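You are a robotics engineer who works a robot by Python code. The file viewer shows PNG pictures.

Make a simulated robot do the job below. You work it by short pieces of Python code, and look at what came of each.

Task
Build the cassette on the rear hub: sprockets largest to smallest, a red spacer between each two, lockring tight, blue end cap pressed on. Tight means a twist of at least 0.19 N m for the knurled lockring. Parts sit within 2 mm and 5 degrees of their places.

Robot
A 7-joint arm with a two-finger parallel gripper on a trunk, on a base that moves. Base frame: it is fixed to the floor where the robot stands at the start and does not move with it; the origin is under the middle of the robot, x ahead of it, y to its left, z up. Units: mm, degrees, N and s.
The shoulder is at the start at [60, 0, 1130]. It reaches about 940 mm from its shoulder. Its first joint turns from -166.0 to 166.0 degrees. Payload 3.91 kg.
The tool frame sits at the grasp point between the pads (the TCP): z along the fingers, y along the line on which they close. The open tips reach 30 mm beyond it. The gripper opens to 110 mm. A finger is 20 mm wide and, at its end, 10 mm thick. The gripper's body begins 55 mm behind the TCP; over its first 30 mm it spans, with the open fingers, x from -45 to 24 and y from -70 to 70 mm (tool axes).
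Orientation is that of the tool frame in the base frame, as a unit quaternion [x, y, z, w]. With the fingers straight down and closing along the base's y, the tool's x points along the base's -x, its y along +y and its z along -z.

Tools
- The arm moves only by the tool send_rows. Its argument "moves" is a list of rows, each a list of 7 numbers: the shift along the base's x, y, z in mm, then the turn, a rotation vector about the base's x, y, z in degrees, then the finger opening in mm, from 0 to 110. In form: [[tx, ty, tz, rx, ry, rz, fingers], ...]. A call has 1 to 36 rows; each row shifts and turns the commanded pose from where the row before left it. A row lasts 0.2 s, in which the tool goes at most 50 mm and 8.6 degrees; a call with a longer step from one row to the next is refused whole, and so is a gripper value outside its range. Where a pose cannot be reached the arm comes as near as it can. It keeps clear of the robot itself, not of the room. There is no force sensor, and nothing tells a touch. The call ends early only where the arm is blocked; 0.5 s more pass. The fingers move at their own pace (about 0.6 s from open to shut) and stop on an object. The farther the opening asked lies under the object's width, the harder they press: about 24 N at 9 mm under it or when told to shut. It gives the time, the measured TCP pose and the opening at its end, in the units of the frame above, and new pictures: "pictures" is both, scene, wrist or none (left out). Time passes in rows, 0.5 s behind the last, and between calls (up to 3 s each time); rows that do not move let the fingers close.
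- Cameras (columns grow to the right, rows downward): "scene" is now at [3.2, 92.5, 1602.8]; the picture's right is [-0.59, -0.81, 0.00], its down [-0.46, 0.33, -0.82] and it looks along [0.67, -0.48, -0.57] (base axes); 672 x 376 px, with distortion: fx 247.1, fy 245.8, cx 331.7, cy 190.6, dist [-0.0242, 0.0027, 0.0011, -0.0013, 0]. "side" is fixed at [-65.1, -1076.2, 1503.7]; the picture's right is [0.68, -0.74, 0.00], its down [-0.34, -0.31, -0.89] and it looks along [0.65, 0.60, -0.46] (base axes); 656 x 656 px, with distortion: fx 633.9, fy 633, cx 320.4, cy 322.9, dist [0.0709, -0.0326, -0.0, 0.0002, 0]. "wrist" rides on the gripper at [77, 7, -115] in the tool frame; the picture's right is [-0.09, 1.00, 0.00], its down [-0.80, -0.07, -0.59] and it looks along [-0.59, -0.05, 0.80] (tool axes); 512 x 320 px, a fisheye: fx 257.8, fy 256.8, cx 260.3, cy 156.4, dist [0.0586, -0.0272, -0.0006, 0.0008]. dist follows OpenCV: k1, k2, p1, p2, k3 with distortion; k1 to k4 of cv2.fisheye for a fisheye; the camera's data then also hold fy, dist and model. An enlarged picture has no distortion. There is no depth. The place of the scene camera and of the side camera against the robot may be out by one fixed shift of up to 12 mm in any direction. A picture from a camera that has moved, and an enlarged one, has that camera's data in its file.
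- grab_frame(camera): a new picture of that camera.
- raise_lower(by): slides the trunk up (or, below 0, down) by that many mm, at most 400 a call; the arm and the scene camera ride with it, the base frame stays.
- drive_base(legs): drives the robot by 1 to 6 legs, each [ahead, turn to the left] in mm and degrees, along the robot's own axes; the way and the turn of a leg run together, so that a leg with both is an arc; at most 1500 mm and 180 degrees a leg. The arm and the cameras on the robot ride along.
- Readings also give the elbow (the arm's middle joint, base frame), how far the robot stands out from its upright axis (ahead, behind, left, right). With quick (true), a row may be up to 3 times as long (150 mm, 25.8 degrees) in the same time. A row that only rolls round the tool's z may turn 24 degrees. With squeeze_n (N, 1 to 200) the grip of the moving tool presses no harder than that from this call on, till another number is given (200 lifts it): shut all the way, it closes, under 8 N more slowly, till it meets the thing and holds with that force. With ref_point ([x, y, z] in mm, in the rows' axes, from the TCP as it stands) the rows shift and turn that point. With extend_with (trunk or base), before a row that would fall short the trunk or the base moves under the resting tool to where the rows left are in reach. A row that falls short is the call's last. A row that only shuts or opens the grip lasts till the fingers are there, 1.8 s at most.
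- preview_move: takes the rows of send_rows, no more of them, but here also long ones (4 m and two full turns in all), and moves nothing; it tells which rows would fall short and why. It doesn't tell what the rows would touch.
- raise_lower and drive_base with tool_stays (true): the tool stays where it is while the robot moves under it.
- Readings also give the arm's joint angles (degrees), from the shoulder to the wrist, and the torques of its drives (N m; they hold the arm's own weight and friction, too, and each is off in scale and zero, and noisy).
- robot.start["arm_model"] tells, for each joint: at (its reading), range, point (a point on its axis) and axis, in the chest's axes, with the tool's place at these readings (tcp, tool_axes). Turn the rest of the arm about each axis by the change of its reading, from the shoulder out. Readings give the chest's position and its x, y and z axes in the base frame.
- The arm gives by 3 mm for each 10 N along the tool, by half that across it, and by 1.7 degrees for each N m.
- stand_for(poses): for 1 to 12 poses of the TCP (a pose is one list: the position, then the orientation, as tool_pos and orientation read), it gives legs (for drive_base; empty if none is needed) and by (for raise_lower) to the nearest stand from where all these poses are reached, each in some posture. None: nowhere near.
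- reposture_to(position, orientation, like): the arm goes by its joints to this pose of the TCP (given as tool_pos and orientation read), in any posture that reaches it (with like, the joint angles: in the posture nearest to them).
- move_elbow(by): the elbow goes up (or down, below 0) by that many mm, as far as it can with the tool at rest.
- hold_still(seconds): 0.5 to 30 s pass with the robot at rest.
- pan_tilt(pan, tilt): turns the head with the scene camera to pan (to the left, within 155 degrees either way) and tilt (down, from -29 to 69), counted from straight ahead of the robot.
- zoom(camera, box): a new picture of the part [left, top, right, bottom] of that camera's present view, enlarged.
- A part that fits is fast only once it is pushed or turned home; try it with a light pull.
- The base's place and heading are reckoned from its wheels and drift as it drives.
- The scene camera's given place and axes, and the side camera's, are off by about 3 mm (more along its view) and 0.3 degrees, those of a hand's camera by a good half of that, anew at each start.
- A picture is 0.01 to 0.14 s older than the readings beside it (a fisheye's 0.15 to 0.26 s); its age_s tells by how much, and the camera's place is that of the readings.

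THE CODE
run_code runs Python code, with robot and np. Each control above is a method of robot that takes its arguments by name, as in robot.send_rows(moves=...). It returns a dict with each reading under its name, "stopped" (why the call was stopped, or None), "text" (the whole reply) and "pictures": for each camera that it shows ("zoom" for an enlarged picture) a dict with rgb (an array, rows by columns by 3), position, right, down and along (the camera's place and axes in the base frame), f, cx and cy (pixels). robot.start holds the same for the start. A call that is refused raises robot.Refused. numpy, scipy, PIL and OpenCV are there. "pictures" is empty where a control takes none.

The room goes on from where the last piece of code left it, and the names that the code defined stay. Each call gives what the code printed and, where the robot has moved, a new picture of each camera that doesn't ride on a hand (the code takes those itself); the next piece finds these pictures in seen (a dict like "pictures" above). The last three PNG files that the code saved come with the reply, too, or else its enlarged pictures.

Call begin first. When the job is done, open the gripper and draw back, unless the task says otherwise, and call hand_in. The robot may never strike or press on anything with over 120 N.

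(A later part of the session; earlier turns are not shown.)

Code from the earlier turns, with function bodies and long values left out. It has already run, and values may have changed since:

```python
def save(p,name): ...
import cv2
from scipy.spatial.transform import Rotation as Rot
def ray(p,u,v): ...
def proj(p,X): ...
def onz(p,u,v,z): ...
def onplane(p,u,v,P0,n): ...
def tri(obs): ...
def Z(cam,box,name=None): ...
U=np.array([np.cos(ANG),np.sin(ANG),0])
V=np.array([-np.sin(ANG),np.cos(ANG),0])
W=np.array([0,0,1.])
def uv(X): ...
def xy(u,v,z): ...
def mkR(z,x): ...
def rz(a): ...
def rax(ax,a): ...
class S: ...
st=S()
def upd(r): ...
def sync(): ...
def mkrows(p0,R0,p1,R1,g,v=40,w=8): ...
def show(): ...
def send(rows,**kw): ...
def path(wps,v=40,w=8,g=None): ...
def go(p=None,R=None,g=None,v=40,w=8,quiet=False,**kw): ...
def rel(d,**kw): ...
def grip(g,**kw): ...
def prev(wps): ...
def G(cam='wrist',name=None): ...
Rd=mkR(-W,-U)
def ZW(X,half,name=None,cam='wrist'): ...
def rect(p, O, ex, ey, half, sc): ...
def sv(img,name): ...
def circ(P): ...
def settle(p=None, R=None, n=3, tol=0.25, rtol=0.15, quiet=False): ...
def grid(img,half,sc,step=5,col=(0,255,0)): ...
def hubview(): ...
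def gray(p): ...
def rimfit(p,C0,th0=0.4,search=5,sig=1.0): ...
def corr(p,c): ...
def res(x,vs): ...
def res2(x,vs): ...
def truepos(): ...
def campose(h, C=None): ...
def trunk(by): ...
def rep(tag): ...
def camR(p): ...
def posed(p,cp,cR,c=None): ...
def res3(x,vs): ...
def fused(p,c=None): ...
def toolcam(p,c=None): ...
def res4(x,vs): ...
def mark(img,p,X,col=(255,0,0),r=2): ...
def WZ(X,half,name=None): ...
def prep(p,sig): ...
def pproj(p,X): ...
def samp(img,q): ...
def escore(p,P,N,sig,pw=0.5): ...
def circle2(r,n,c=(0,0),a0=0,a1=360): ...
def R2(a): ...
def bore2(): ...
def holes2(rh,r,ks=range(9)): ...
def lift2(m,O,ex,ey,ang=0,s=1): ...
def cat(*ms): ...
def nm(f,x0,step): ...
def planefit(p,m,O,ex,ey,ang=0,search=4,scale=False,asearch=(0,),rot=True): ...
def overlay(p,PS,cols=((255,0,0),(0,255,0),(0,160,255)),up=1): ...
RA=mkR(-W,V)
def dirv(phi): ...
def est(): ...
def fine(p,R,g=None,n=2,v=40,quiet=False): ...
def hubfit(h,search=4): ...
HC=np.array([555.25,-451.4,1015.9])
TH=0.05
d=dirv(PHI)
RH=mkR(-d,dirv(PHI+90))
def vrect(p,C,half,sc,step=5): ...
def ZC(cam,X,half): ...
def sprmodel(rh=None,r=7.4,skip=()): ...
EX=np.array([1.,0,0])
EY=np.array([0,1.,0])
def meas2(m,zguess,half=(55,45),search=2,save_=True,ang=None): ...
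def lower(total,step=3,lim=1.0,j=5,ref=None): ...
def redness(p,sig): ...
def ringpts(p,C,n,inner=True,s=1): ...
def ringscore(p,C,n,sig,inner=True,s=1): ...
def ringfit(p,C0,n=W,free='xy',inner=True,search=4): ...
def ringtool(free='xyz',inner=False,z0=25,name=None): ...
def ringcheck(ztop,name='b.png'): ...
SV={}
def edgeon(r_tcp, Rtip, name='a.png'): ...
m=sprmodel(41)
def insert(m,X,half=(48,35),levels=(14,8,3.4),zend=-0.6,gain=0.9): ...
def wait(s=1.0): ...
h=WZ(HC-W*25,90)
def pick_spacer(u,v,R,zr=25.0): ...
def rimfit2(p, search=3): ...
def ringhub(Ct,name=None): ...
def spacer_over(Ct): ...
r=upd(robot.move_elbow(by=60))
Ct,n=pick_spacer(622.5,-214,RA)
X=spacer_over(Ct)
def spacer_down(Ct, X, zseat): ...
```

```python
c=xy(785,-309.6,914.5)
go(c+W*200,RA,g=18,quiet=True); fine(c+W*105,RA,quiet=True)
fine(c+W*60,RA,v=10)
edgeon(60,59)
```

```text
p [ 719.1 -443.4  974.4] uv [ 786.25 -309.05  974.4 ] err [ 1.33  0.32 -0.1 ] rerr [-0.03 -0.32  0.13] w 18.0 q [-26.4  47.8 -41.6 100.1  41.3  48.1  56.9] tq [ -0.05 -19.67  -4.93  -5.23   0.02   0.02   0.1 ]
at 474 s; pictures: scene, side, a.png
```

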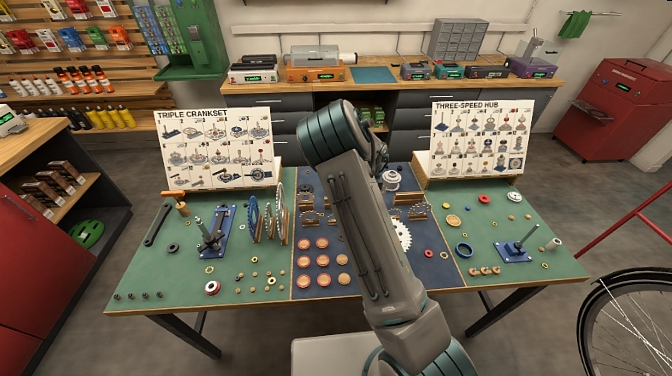

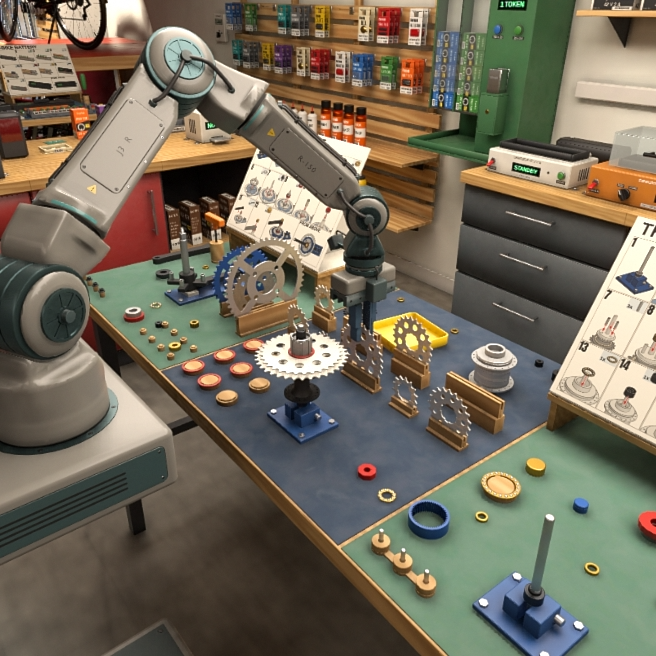

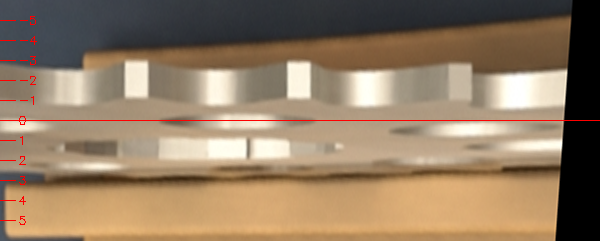

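```python
grip(8); grip(0); wait(0.5); show()
rel(W*6,v=2,quiet=True); rel(W*34,v=6); rel(W*100,v=20,quiet=True); wait(0.5)
assert 1<st.w<2.2
go(xy(740,-400,1205),RA,v=25,quiet=True)
go(HC+d*60+W*140,RH,w=6)
fine(HC+d*60+W*28,RH,v=20)
m=sprmodel(37)
X,an=meas2(m,HC[2]+29,half=(44,32),search=3)
assert np.hypot(*X[:2])<4 and abs(an[1])<1.5
X,ref=insert(m,X,half=(44,32))
sv(ZC('side',HC,22)['rgb'],'c.png')
```

```text
width 7.6
width 1.9
p [ 719.6 -443.4  974.3] uv [ 786.75 -308.96  974.3 ] err [ 1.83  0.32 -0.2 ] rerr [ 0.01  0.16 -0.03] w 1.9 q [-26.3  48.  -41.6  99.7  41.1  48.7  57.2] tq [ -0.12 -19.58  -4.97  -4.88   0.     0.12   0.08]
p [ 717.3 -443.3 1014.9] uv [ 784.47 -309.27 1014.9 ] err [-0.47  0.42  0.4 ] rerr [ 0.09  0.07 -0.03] w 1.9 q [-28.1  44.2 -44.2  99.3  37.7  52.7  59.5] tq [ -0.3  -18.65  -5.17  -5.9   -0.04   0.09   0.13]
p [ 535.8 -393.2 1157.3] uv [ 596.96 -292.1  1157.3 ] err [1.12 1.84 1.4 ] rerr [ 0.04  0.25 -0.26] w 1.9 q [-94.8  49.9 -69.  144.1 -68.   48.4  65.5] tq [  0.59 -12.15  -6.22  -2.1   -0.4    1.32   0.04]
p [ 533.5 -396.  1046.2] uv [ 595.19 -295.27 1046.2 ] err [-1.18 -0.96  2.3 ] rerr [-0.19  0.13  0.31] w 1.9 q [-86.3  67.5 -52.5 141.5 -62.7  41.3  80.7] tq [ -0.08 -14.15  -6.53   1.55  -0.15   1.37   0.07]
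  side [ 2.85  1.83 29.  ] 0.49 11.2
  scene [ 1.83 -1.08 29.  ] 0.59 10.6
  tri [ 0.77 -0.4  30.51] [0.02, 0.02]
  side [-0.21  0.6  14.  ] 0.53 11.1
  scene [ 0.16  0.86 14.  ] 0.63 10.8
  tri [ 0.19  0.77 13.79] [0.09, 0.09]
  side [ 0.39 -0.32  8.  ] 0.52 11.0
  scene [ 0.33 -1.19  8.  ] 0.67 10.3
  tri [-0.06 -0.99  8.43] [0.09, 0.09]
  side [-2.92 -0.65  3.4 ] 0.63 9.9
  scene [-1.87  1.81  3.4 ] 0.64 10.1
  tri [-0.95  1.14  1.94] [0.06, 0.06]
  side [1.63 2.84 0.4 ] 0.75 9.3
  scene [1.03 0.25 0.4 ] 0.56 9.7
  tri [-0.05  0.91  1.8 ] [0.1, 0.1]
  dtq [-0.01  0.15  0.81 -0.94 -0.12 -0.73  0.02]
  side [-0.53 -0.67  0.4 ] 0.32 9.6
  scene [0.11 0.07 0.4 ] 0.42 9.8
  tri [ 0.28 -0.08 -0.13] [0.09, 0.09]
  dtq [ 0.03  0.02 -0.58 -0.28 -0.23  0.29  0.02]
at 500 s; pictures: scene, side, a.png, b.png, c.png
```

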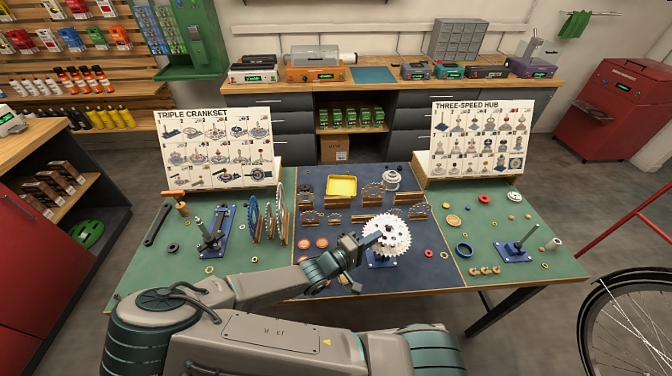

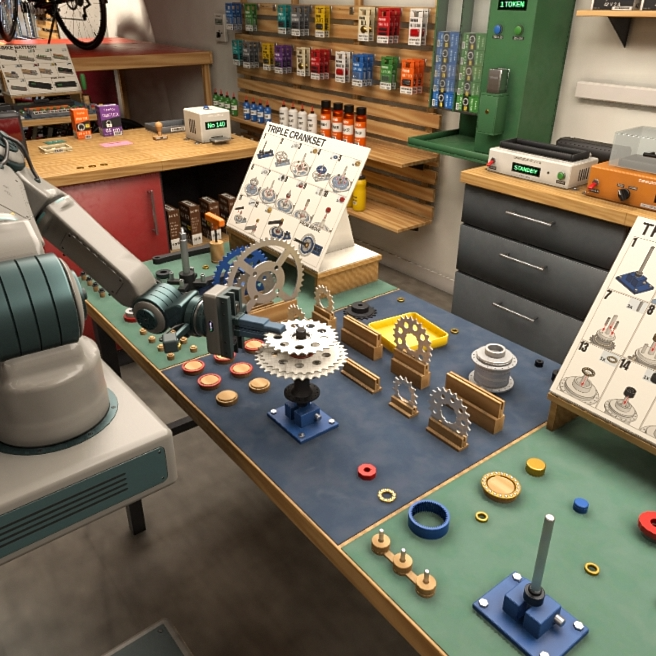

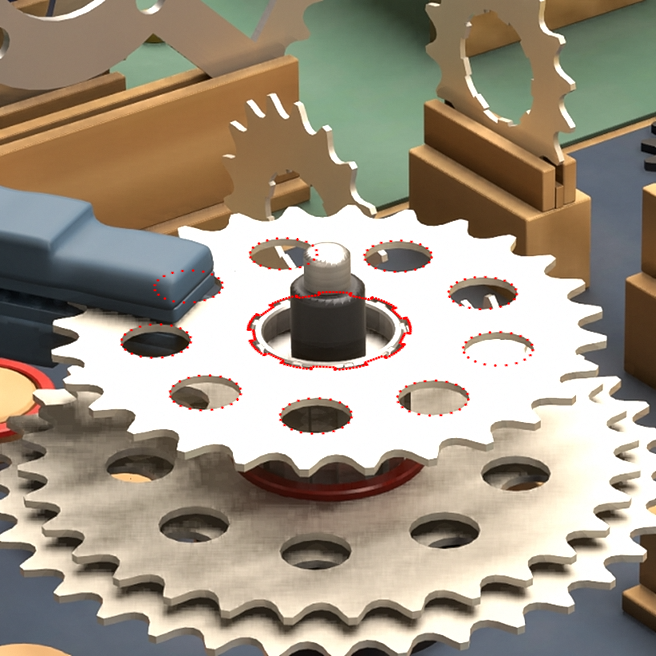

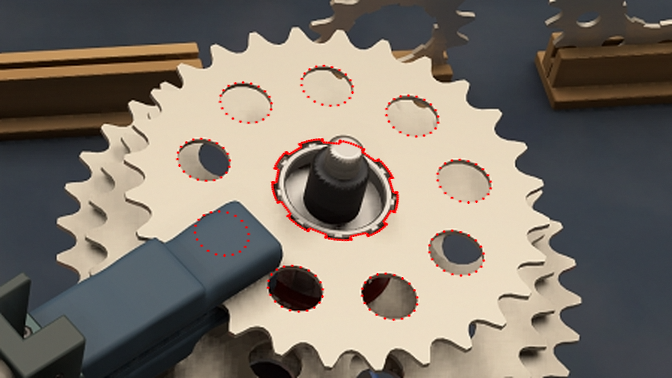

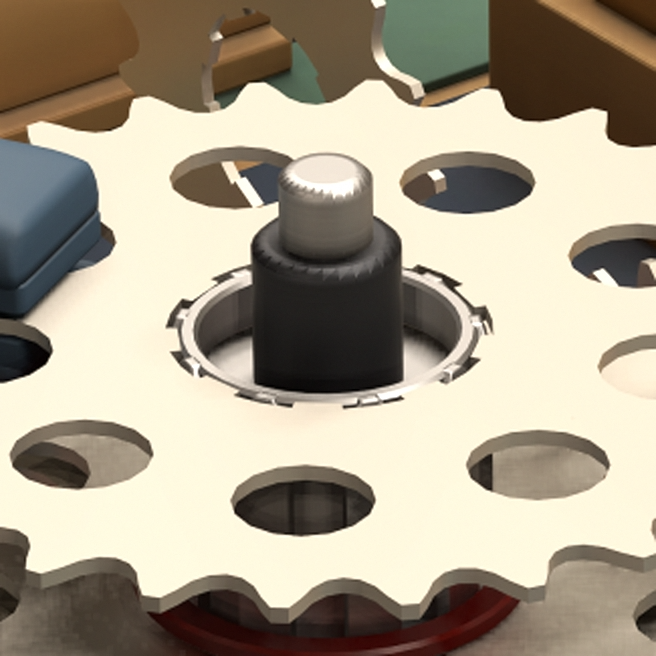

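```python
lower(9.9,3.3,ref=1.37)
grip(6); wait(0.5); print(st.tq)
rel(d*55,v=12,quiet=True); wait(0.7)
X,an=meas2(m,HC[2]-25.9,half=(48,35),search=3)
sv(ZC('side',HC-W*20,50)['rgb'],'c.png')
assert abs(X[2]+25.9)<0.7
go(HC+d*125+W*120,RH,quiet=True)
go(xy(600,-180,1130),Rd,quiet=True)
Ct,n=pick_spacer(555,-150,Rd)
X=spacer_over(Ct)
spacer_down(Ct,X,-25.9)
```

```text
down 3.3 err [-0.88  0.4   2.27] tq [ -0.31 -14.74  -6.48   0.87  -0.5    1.11   0.1 ]
  down 6.6 err [-1.48  1.3   2.37] tq [  0.04 -14.45  -6.41   2.42  -0.02   1.4    0.06]
  down 9.9 err [-1.08  0.5   1.17] tq [  0.06 -14.58  -6.52   1.98  -0.15   1.36   0.07]
width 6.5
[  0.   -14.92  -7.02   2.48  -0.22   1.68   0.05]
  side [  6.75   6.32 -25.9 ] -0.0 4.9
  scene [  5.85  -4.94 -25.9 ] -2.65 5.4
  tri [  0.34  -1.45 -19.34] [1.19, 1.19]
Traceback (most recent call last):
  File "code60", line 7, in <module>
    assert abs(X[2]+25.9)<0.7
           ^^^^^^^^^^^^^^^^^^
AssertionError
at 506 s; pictures: scene, side, a.png, b.png, c.png
```

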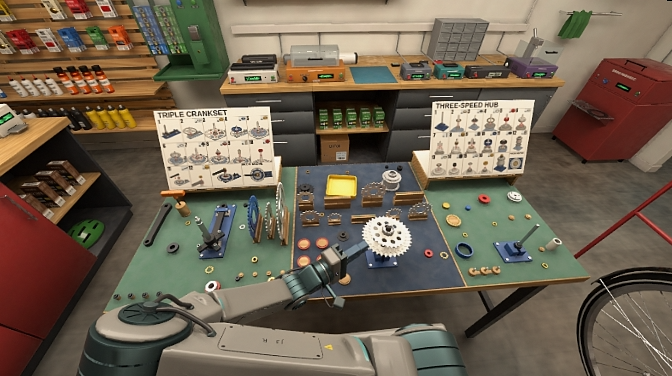

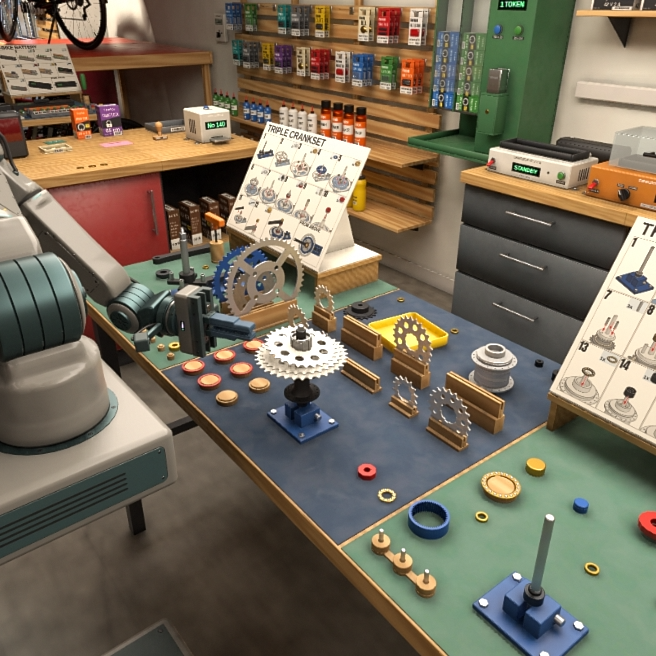

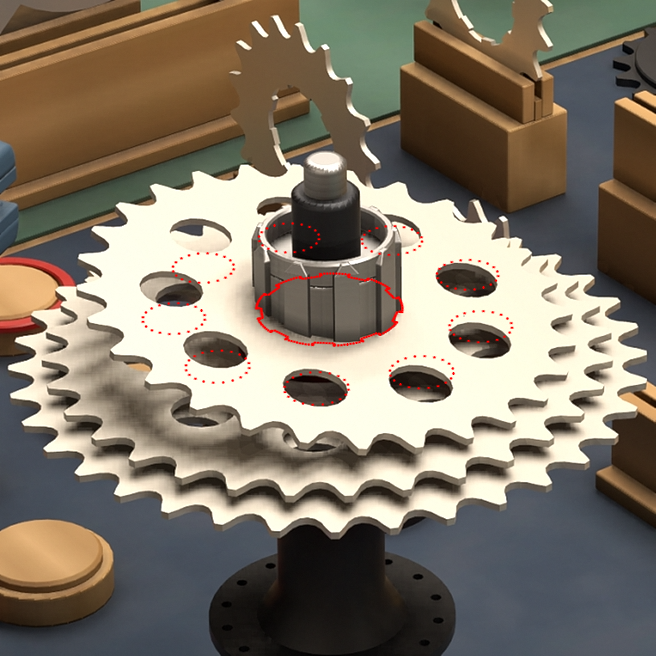

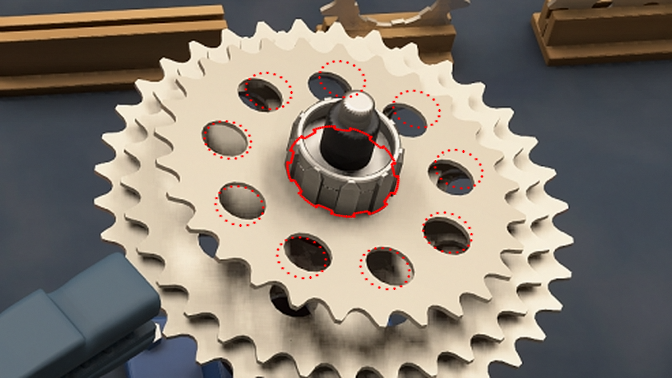

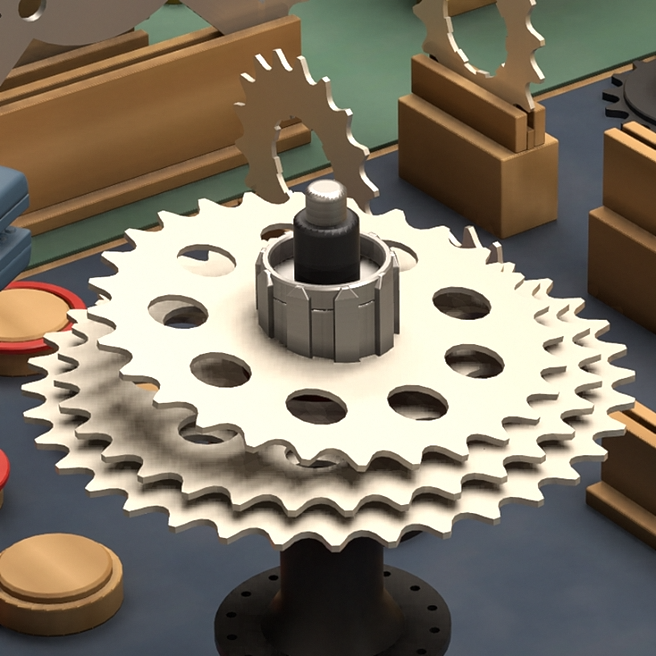

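```python
go(HC+d*115+W*10,RH,g=0,v=10,quiet=True); fine(HC+d*75+W*8,RH,v=10)
ref=st.tq.copy()
for i in range(8):
    rel([0,0,-2.5],v=1.0,quiet=True); print(round((st.cp-HC)[2],1),st.p-st.cp,st.tq-ref)
    if abs((st.tq-ref)[5])>2.0: break
sv(ZC('side',HC-W*20,50)['rgb'],'c.png')
```

```text
p [ 529.6 -381.3 1024.8] uv [ 588.75 -281.49 1024.8 ] err [ 0.06 -0.35  0.9 ] rerr [ 0.16 -0.46 -0.18] w 0.0 q [-85.8  68.2 -48.1 139.4 -58.5  44.1  80.9] tq [ -0.08 -14.4   -6.05   1.73  -0.15   1.13   0.07]
5.5 [-1.14  0.45  1.  ] [ 0.19  0.   -0.07  0.21 -0.06 -0.08  0.04]
3.0 [ 0.06 -0.35  0.9 ] [ 0.29  0.07 -0.09 -0.34 -0.09 -0.11  0.05]
0.5 [-1.04 -2.75  0.5 ] [ 0.36  0.05 -0.3  -0.01 -0.03 -0.11  0.02]
-2.0 [-0.64 -1.35  1.  ] [ 0.11  0.05 -0.21  0.33 -0.06 -0.1   0.03]
-4.5 [-0.44 -0.95  1.5 ] [-0.32 -0.15 -0.04  0.35  0.09  0.04  0.04]
-7.0 [ 0.26 -2.55  1.1 ] [ 0.3  -0.04  0.09  0.    0.09  0.04  0.04]
-9.5 [ 0.66 -1.65 -0.2 ] [ 0.35 -0.13  0.01  0.02  0.12  0.08  0.03]
-12.0 [-0.94 -1.25  1.9 ] [ 0.18 -0.1   0.06  0.06  0.09  0.01  0.03]
at 519 s; pictures: scene, side, c.png
```

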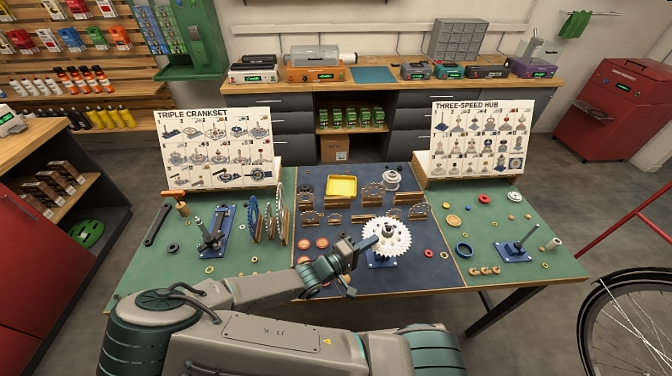

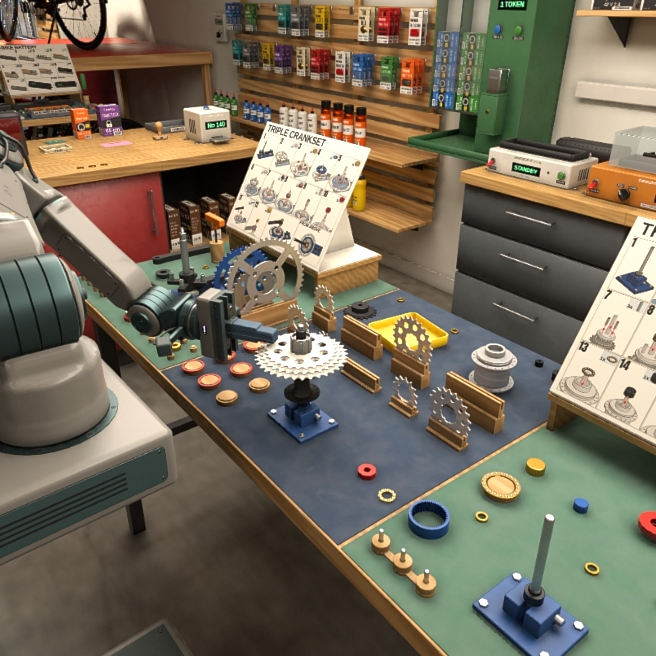

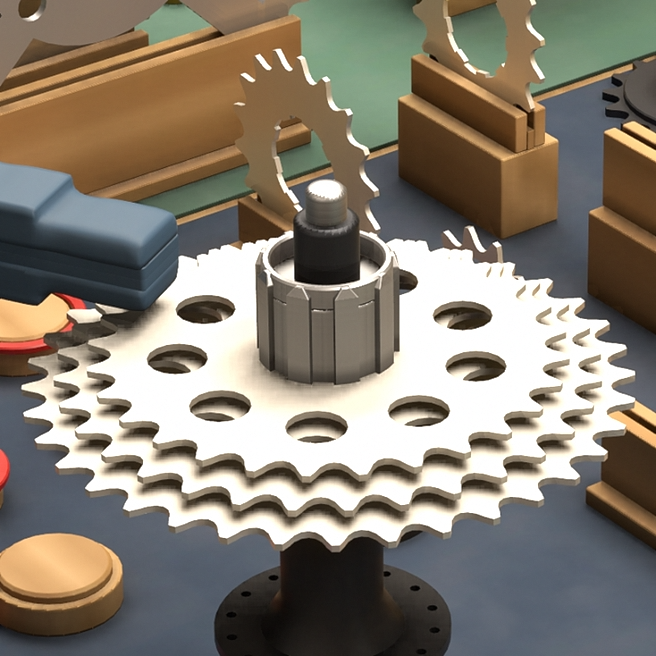

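```python
go(HC+d*80+W*10,RH,v=10,quiet=True); go(HC+d*125+W*20,RH,quiet=True); wait(0.5)
X,an=meas2(m,HC[2]-25.9,half=(48,35),search=3,save_=False)
assert abs(X[2]+25.9)<0.7
go(HC+d*125+W*120,RH,quiet=True)
go(xy(600,-180,1130),Rd,quiet=True)
Ct,n=pick_spacer(555,-150,Rd)
X=spacer_over(Ct)
spacer_down(Ct,X,-25.9)
```

```text
side [ -0.03   0.14 -25.9 ] 0.26 8.2
  scene [  0.29  -0.22 -25.9 ] 0.32 8.4
  tri [ -0.02  -0.13 -25.75] [0.15, 0.15]
  spacer at [ 556.2  -150.4   860.48] 0.65
  ring in tool [-1.45 -0.36 37.23] [ 0.  0. -1.] 0.61
  ring in tool [ 0.62 -1.14 24.04] [ 0.  0. -1.] 0.6
  ring in tool [ 0.58 -1.26 24.98] [ 0.  0. -1.] 0.6
width 46.1
width 41.9
  ring in tool [-0.88 -0.56 25.76] [ 0.02 -0.   -1.  ] 0.54
  ring-hub: readings [ 0.77 -2.51  8.79] wrist [-1.58 -1.46  8.79] side [2.68 2.31 8.79] tri [-2.08 -1.53 11.43] [0.89, 0.89] fits 0.46 -0.16 0.26
  ring-hub: readings [ 1.46 -0.09  3.8 ] wrist [ 0.93 -0.33  3.8 ] side [1.44 1.44 3.8 ] tri [ 0.19 -0.12  4.89] [0.14, 0.14] fits 0.46 -0.46 0.23
  z -1.6 [ 0.45 -2.49  1.77] [ -0.05 -11.57  -2.81  -5.1    0.01   0.05   0.1 ]
  ring in tool [-0.96 -0.57 25.76] [-0.01 -0.01 -1.  ] 0.56
  z -8.1 [ 0.25 -2.89  1.97] [ -0.17 -11.67  -2.79  -5.14  -0.02   0.04   0.1 ]
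  ring in tool [-0.89 -0.56 25.76] [-0.02 -0.01 -1.  ] 0.46
  z -14.6 [-0.45 -2.09  1.37] [ -0.5  -12.    -2.16  -5.2    0.23   0.1    0.08]
  ring in tool [-0.86 -0.54 25.76] [-0.02 -0.01 -1.  ] 0.34
  z -20.5 [-0.05 -2.29  1.22] [ -0.51 -11.53  -2.03  -5.22   0.31  -0.19   0.09]
  ring in tool [-0.9  -0.53 25.76] [-0.02 -0.02 -1.  ] 0.31
width 51.6
  seated ring top (on axis) [ -0.13   0.13 -23.4 ] 0.33
at 560 s; pictures: scene, side, a.png, b.png
```

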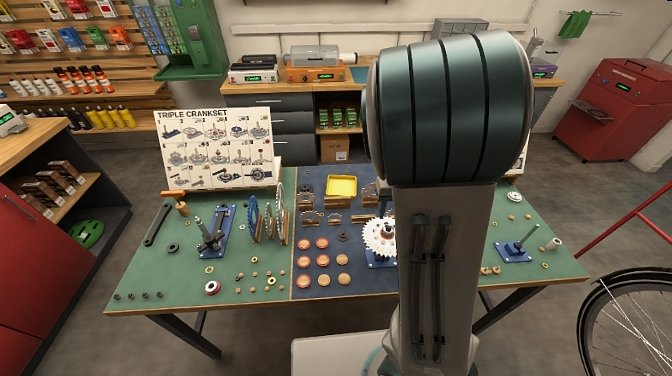

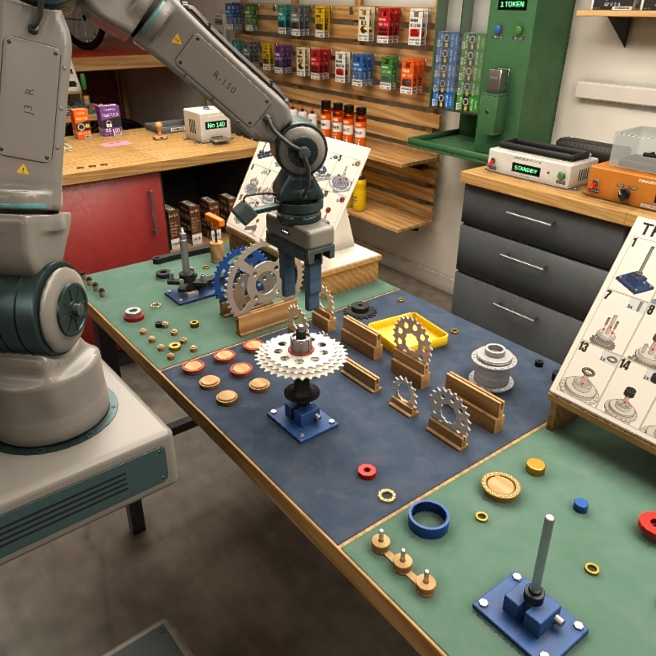

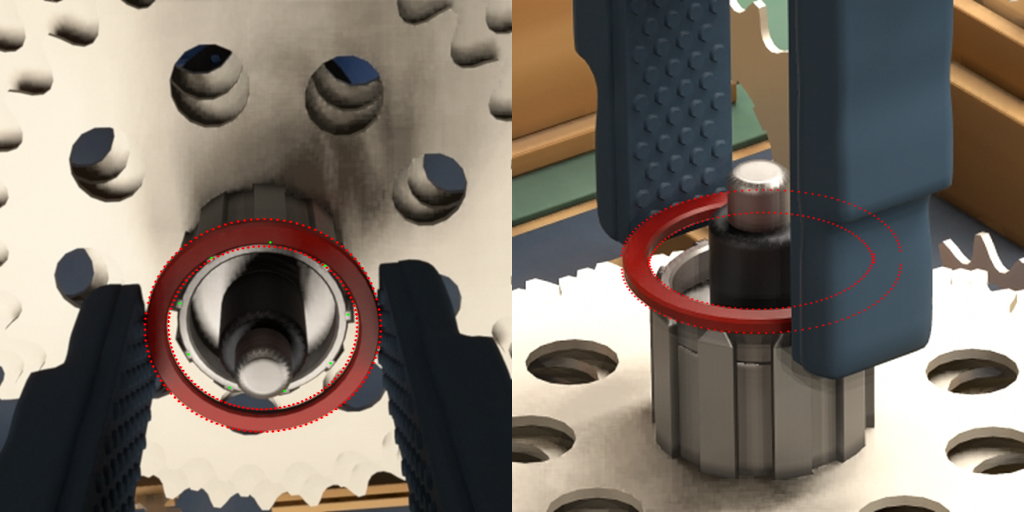

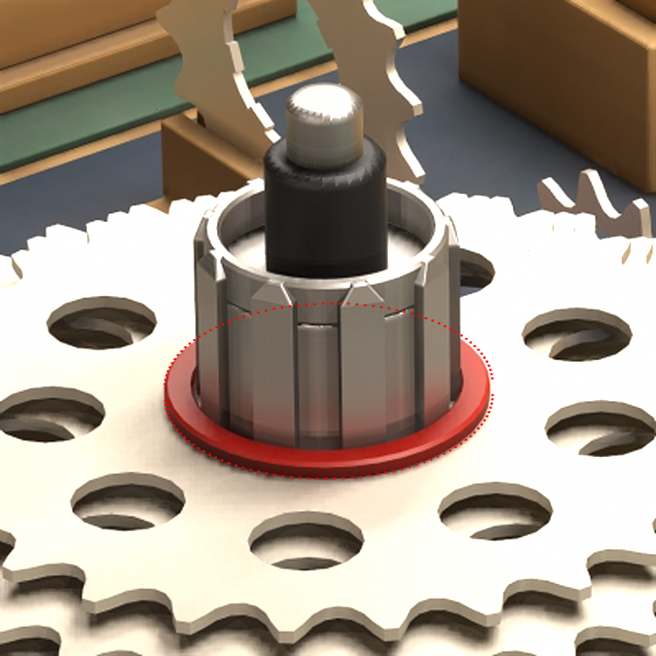

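```python
def teeth2(N,rr=4.05,dt=2.1,hw=0.95,sa=50):
    Rp=12.7/2/np.sin(np.pi/N); Rt=Rp+dt; P=[];T=[]
    h=np.pi/N
    a=np.radians(np.linspace(-sa,sa,7)); seat=np.stack([Rp-rr*np.cos(a),rr*np.sin(a)],1); st_=np.stack([np.sin(a),np.cos(a)],1)
    tipc=np.array([Rt*np.cos(h-hw/Rt),Rt*np.sin(h-hw/Rt)]); f=np.linspace(.2,.9,4)[:,None]
    fl=seat[-1]+(tipc-seat[-1])*f; ft=np.tile((tipc-seat[-1])/np.linalg.norm(tipc-seat[-1]),(4,1))
    tp,tt=circle2(Rt,2,a0=np.degrees(h-.4/Rt),a1=np.degrees(h+1.2/Rt))
    p=np.vstack([seat,fl,fl*[1,-1],tp]); t=np.vstack([st_,ft,ft*[1,-1],tt])
    return np.vstack([p@R2(360/N*k).T for k in range(N)]),np.vstack([t@R2(360/N*k).T for k in range(N)])
NT={'B3':24,'F5':21,'F1':18,'B1':16,'F4':14,'F2':12}
HOL={'B3':(33,6),'F5':(30,4.3)}
def fullmodel(k,ymin=None):
    ms=[bore2(),teeth2(NT[k])]
    if k in HOL: ms.append(holes2(*HOL[k]))
    m=cat(*ms)
    if ymin is not None: s=m[0][:,1]>ymin; m=(m[0][s],m[1][s])
    return m
ims=[]
for k in NT:
    a=SV[k]['a']; m=fullmodel(k,-15); O,an,s,f=planefit(a,m,SV[k]['O'],-V,W,search=1,scale=True); print(k,uv(O),round(an,2),round(s,3),round(f,1))
    SV[k]['O2']=O; SV[k]['s2']=s; SV[k]['an2']=an
    hf=12.7/2/np.sin(np.pi/NT[k])+6; sc=220/hf; im=rect(a,O,-V,W,hf,sc); im=cv2.resize(im,(440,440))
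    for q in (m[0]@R2(an).T*s): cv2.circle(im,(int((219.5+q[0]*sc)*16),int((219.5-q[1]*sc)*16)),10,(255,0,0),-1,cv2.LINE_AA,4)
    ims.append(im)
sv(np.vstack([np.hstack(ims[:3]),np.hstack(ims[3:])]),'a.png')
```

```text
B3 [ 865.   -357.56  929.58] 0.12 0.996 7.0
F5 [ 785.   -523.52  900.18] 0.13 0.992 7.0
F1 [ 785.   -109.06  889.82] 0.2 1.004 7.1
B1 [865.   -91.68 911.58] 0.18 1.012 6.7
F4 [ 785.   -424.82  887.69] 0.2 1.001 6.6
F2 [ 785.   -198.53  881.32] 0.22 1.006 6.5
at 560 s; pictures: a.png
```

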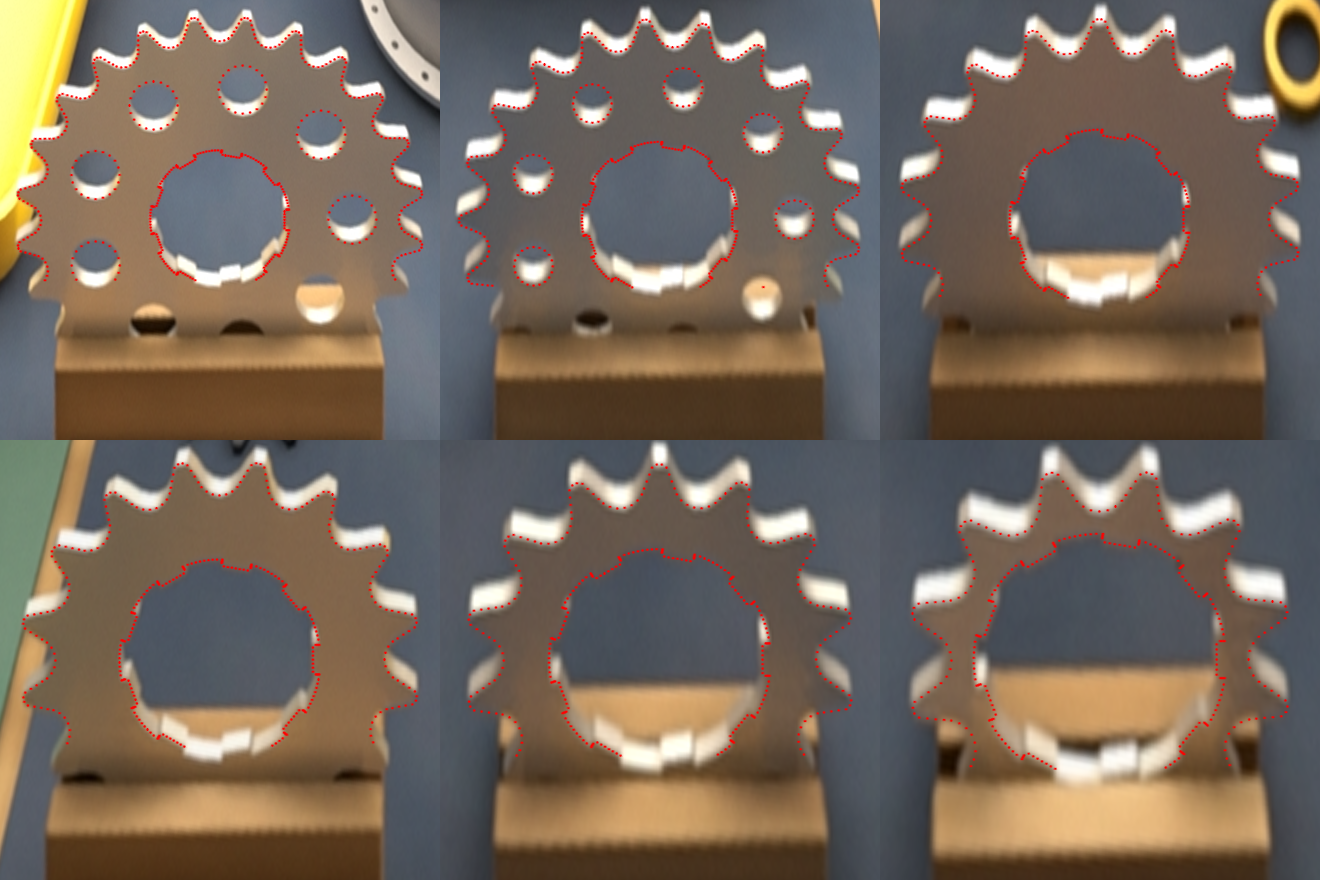

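```python
def fit6(p,m,O,Rm,search=2,dof=(0,1,2,3,4,5)):
    # Rm: columns ex, ey, n of the sprocket's front face; the third shift runs along the line of sight
    O=np.array(O,float); M=Rm.as_matrix(); los=O-p['position']; los/=np.linalg.norm(los)
    mask=np.array([i in dof for i in range(6)],float)
    def un(x):
        x=x*mask; R=(Rm*Rot.from_rotvec(np.radians(x[3:6])))
        return O+x[0]*M[:,0]+x[1]*M[:,1]+x[2]*los,R
    def f(x,sig):
        C,R=un(np.array(x,float)); B=R.as_matrix(); return -escore(p,*lift2(m,C,B[:,0],B[:,1]),sig)
    gs=np.arange(-search,search+.01,0.5)
    cand=sorted((f([a,b,0,0,0,0],3),a,b) for a in gs for b in gs); best=None
    for cd in cand[:3]:
        o=nm(lambda x:f(x,2.5),[cd[1],cd[2],0,0,0,0],[.4,.4,1.5,1,1,1]); o=nm(lambda x:f(x,1.2),o.x,[.15,.15,.5,.4,.4,.3]); o=nm(lambda x:f(x,1.2),o.x,[.1,.1,.3,.3,.3,.2])
        if best is None or o.fun<best.fun: best=o
    return (*un(best.x),-best.fun)
def pts6(m,C,R): B=R.as_matrix(); return lift2(m,C,B[:,0],B[:,1])[0]
RRACK=Rot.from_matrix(np.stack([-V,W,-U],1))
def sprtool(k,Ct,Rt,name=None,ymin=None,search=2,dof=(0,1,2,3,4,5)):
    Rtip=12.7/2/np.sin(np.pi/NT[k])+2.1; w=toolcam(G('wrist')); c=proj(w,Ct)[0]; hf=Rtip*1.75+12
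    t=max(0,c[1]+6-hf); p=toolcam(Z('wrist',[c[0]-hf,t,c[0]+hf,t+2*hf]))
    m=fullmodel(k,ymin); C,R,f=fit6(p,m,Ct,Rt,search,dof)
    print('  sprocket in tool',C,'turn',np.degrees((Rt.inv()*R).as_rotvec()),round(f,2))
    if name: sv(overlay(p,[pts6(m,C,R)],up=1.6),name)
    return C,R,f
def pregraspB(k,beta,xc,zc=20.,u=None,g=None):
    O=SV[k]['O2']; o=SV[k]['a']['position']
    RB=rax(V,-beta)*Rd; Rt=RB.inv()*RRACK; nt=Rt.as_matrix()[:,2]
    tgt=np.array([xc,-0.4,zc])+0.9*nt   # front face centre in the tool
    Rtip=12.7/2/np.sin(np.pi/NT[k])+2.1; g=g or min(110,2*Rtip+12)
    go((O-RB.apply(tgt))*[1,1,0]+W*1125,RB,g=g,quiet=True)
    fine(O-RB.apply(tgt)+W*22,RB,v=20,quiet=True)
    C,R,f=sprtool(k,tgt+RB.inv().apply(-W*22),Rt,ymin=-15,search=4)
    rel(RB.apply(C-tgt),v=5,quiet=True); wait(0.6)
    for i in range(3):
        C,R,f=sprtool(k,tgt,Rt,'a.png',ymin=-15); e=C-tgt
        if abs(e[0])<0.6 and abs(e[1])<0.8 and abs(e[2])<1.2: break
        rel(RB.apply(e*0.7),quiet=True); wait(0.6)
    print('  target',tgt); return C,R,Rt
C,R,Rt=pregraspB('B3',10,-4)
sv(ZC('side',SV['B3']['O2']+W*10,50)['rgb'],'b.png')
```

```text
sprocket in tool [-0.23 -1.02 40.91] turn [ 1.11  0.4  -0.01] 7.04
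  sprocket in tool [-3.45 -0.23 20.01] turn [1.26 0.33 0.05] 6.32
  target [-3.11 -0.4  19.84]
at 569 s; pictures: scene, side, a.png, b.png
```

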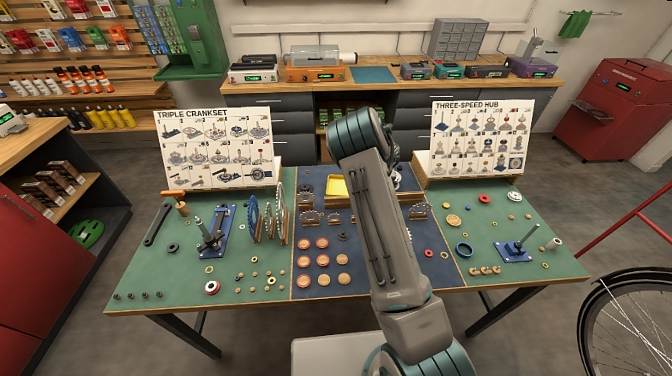

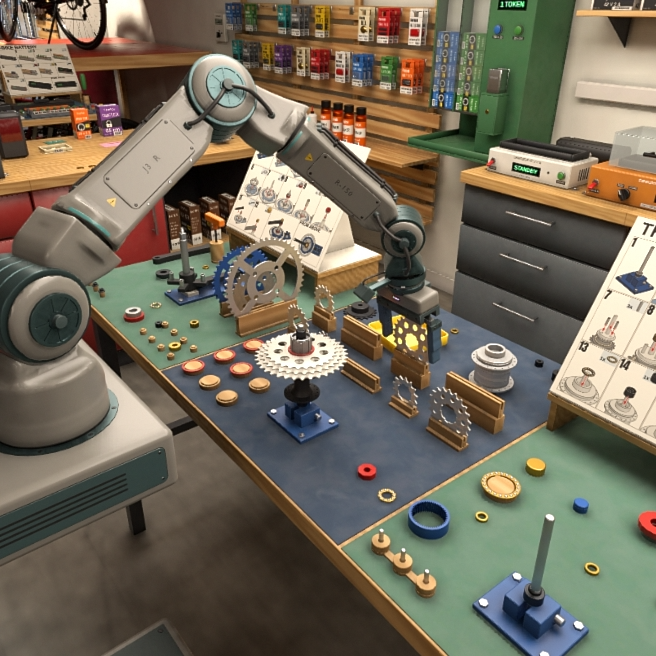

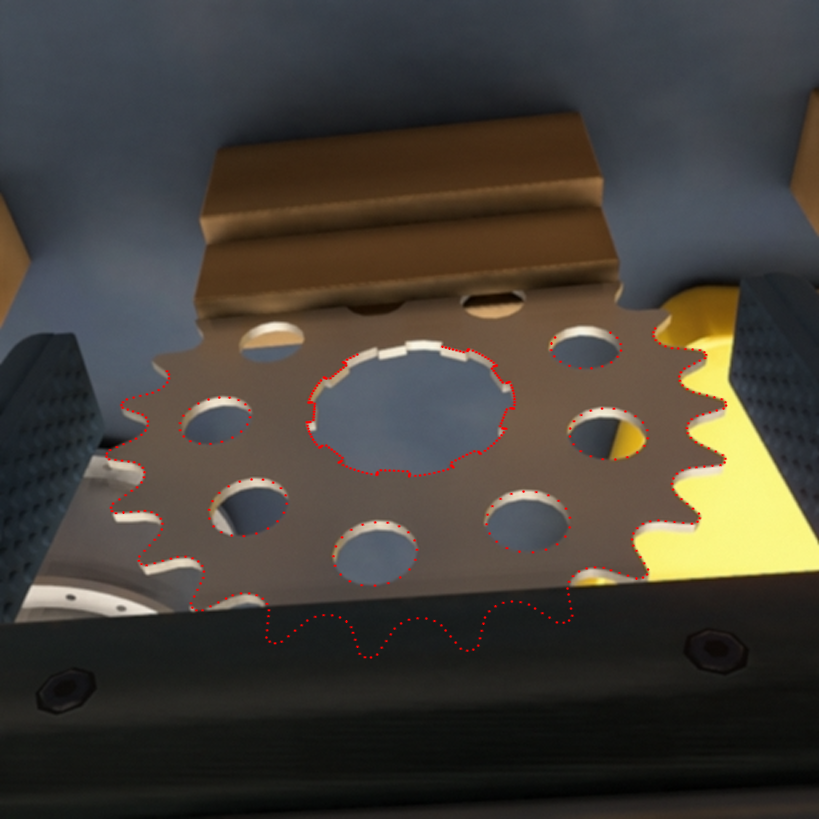

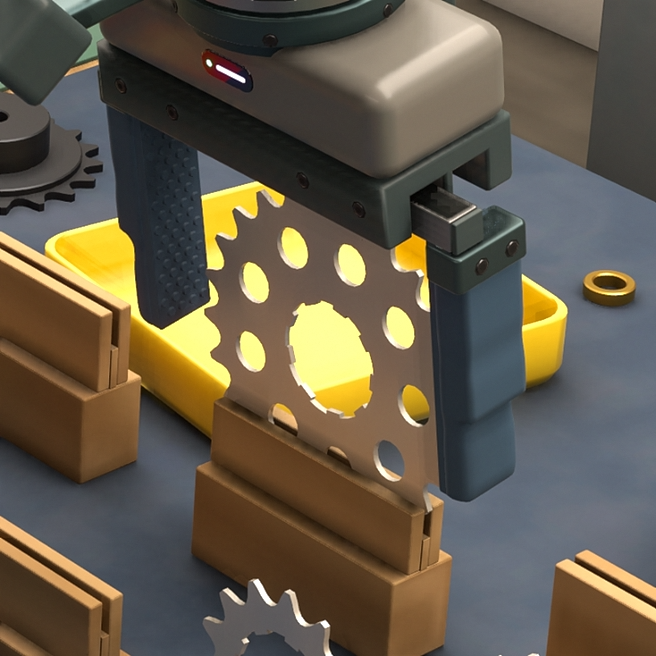

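```python
def liftB(k,C,R):
    up=(st.cR*R).as_matrix()[:,1]; Rtip=12.7/2/np.sin(np.pi/NT[k])+2.1
    grip(2*Rtip+2); grip(0); wait(0.5); print(st.tq)
    rel(up*6,v=2,quiet=True); rel(up*26,v=5,quiet=True); print(st.tq); rel(W*30,v=15,quiet=True); wait(0.5)
    assert abs(st.w-2*Rtip)<5
    return sprtool(k,C,R,'a.png')
RS=Rot.from_matrix(np.stack([np.cross(d,W),d,W],1))
def hubpose(C,R,z):
    Rtool=RS*R.inv(); return HC+W*z-Rtool.apply(C),Rtool
C,R,f=liftB('B3',C,R)
go(st.cp*[1,1,0]+W*1130,quiet=True)
p1,R1=hubpose(C,R,120)
prev([(xy(740,-380,1170),st.cR),(p1,R1),hubpose(C,R,-20)])
```

```text
width 103.9
width 99.0
[ -0.15 -21.58  -4.65  -5.48   0.05  -0.1    0.11]
[ -0.38 -21.52  -4.9   -6.06   0.02  -0.05   0.14]
  sprocket in tool [-3.31 -0.53 19.96] turn [-0.69  0.08 -0.3 ] 6.56
every row is in reach
at 576 s; pictures: scene, side, a.png
```

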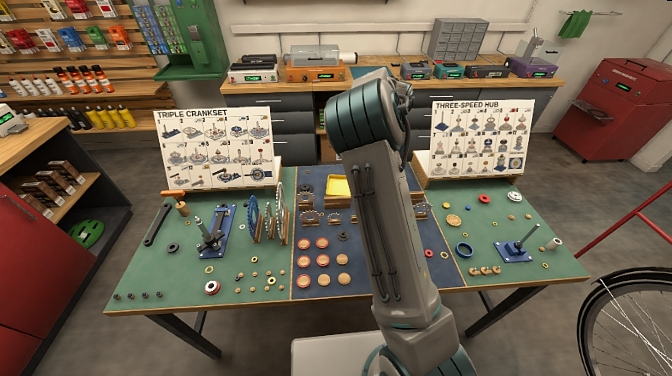

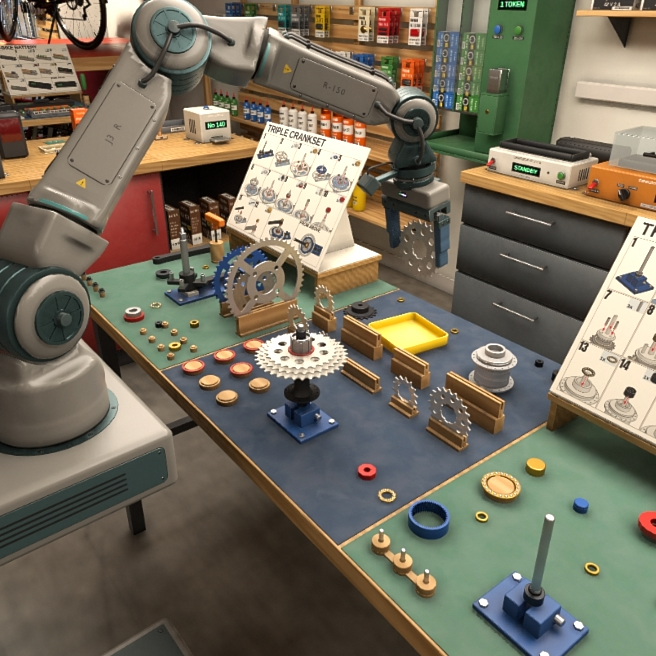

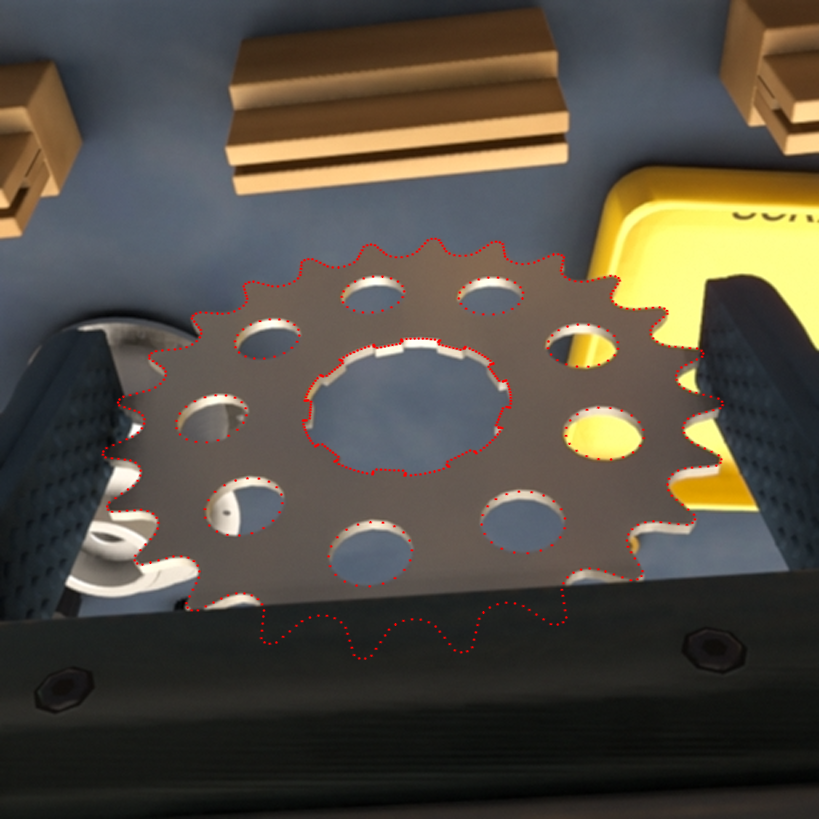

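```python
go(xy(740,-380,1170),v=25,quiet=True)
go(p1,R1,w=6)
fine(*hubpose(C,R,29),v=20)
C,R,f=sprtool('B3',C,R,'c.png')
def worldmodel(k):
    m=fullmodel(k); return m
def meas2(m,zguess,half=(55,45),search=2,save_=True,ang=None):
    zt=np.array([HC[0],HC[1],zguess]); ob=[]; ims=[]; an=[]; a0=TH+20 if ang is None else ang
    for cam,hf in zip(('side','scene'),half):
        z=ZC(cam,zt,hf); O,a,s,f=planefit(z,m,zt,EX,EY,ang=a0,search=search)
        ob.append((z,*pproj(z,O[None])[0])); ims.append(overlay(z,[lift2(m,O,EX,EY,a)[0]])); an.append(round(a-a0,2))
        an.append(round(f,1))
    X,e=tri(ob); print('  tri',X-HC,e,'turn/score',an)
    if save_: sv(np.hstack([cv2.resize(ims[0],(500,500),interpolation=cv2.INTER_AREA),cv2.resize(ims[1],(889,500))]),'a.png')
    return X-HC,an[::2]
m=fullmodel('B3')
X,an=meas2(m,HC[2]+29,half=(42,30),search=3)
```

```text
p [ 545.1 -432.5 1143. ] uv [ 613.07 -329.14 1143.  ] err [-2.97  1.14  0.56] rerr [-0.15  0.45 -0.06] w 99.1 q [-91.4  51.6 -76.3 145.3 -72.1  32.4 -25.6] tq [  0.32 -11.3   -5.91  -2.71  -0.22   1.22   0.03]
p [ 548.7 -432.5 1052.2] uv [ 616.62 -328.5  1052.2 ] err [0.63 1.14 0.76] rerr [-0.12 -0.07 -0.06] w 99.1 q [-84.3  67.5 -63.  143.5 -70.5  25.   -9.5] tq [ -0.16 -13.48  -7.15   0.58  -0.08   1.25   0.09]
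  sprocket in tool [-3.2  -0.52 20.07] turn [-0.08 -0.   -0.21] 9.65
  tri [ 1.41  0.29 28.97] [0.02, 0.02] turn/score [np.float64(0.48), np.float64(9.3), np.float64(0.23), np.float64(9.9)]
at 587 s; pictures: scene, side, c.png, a.png
```

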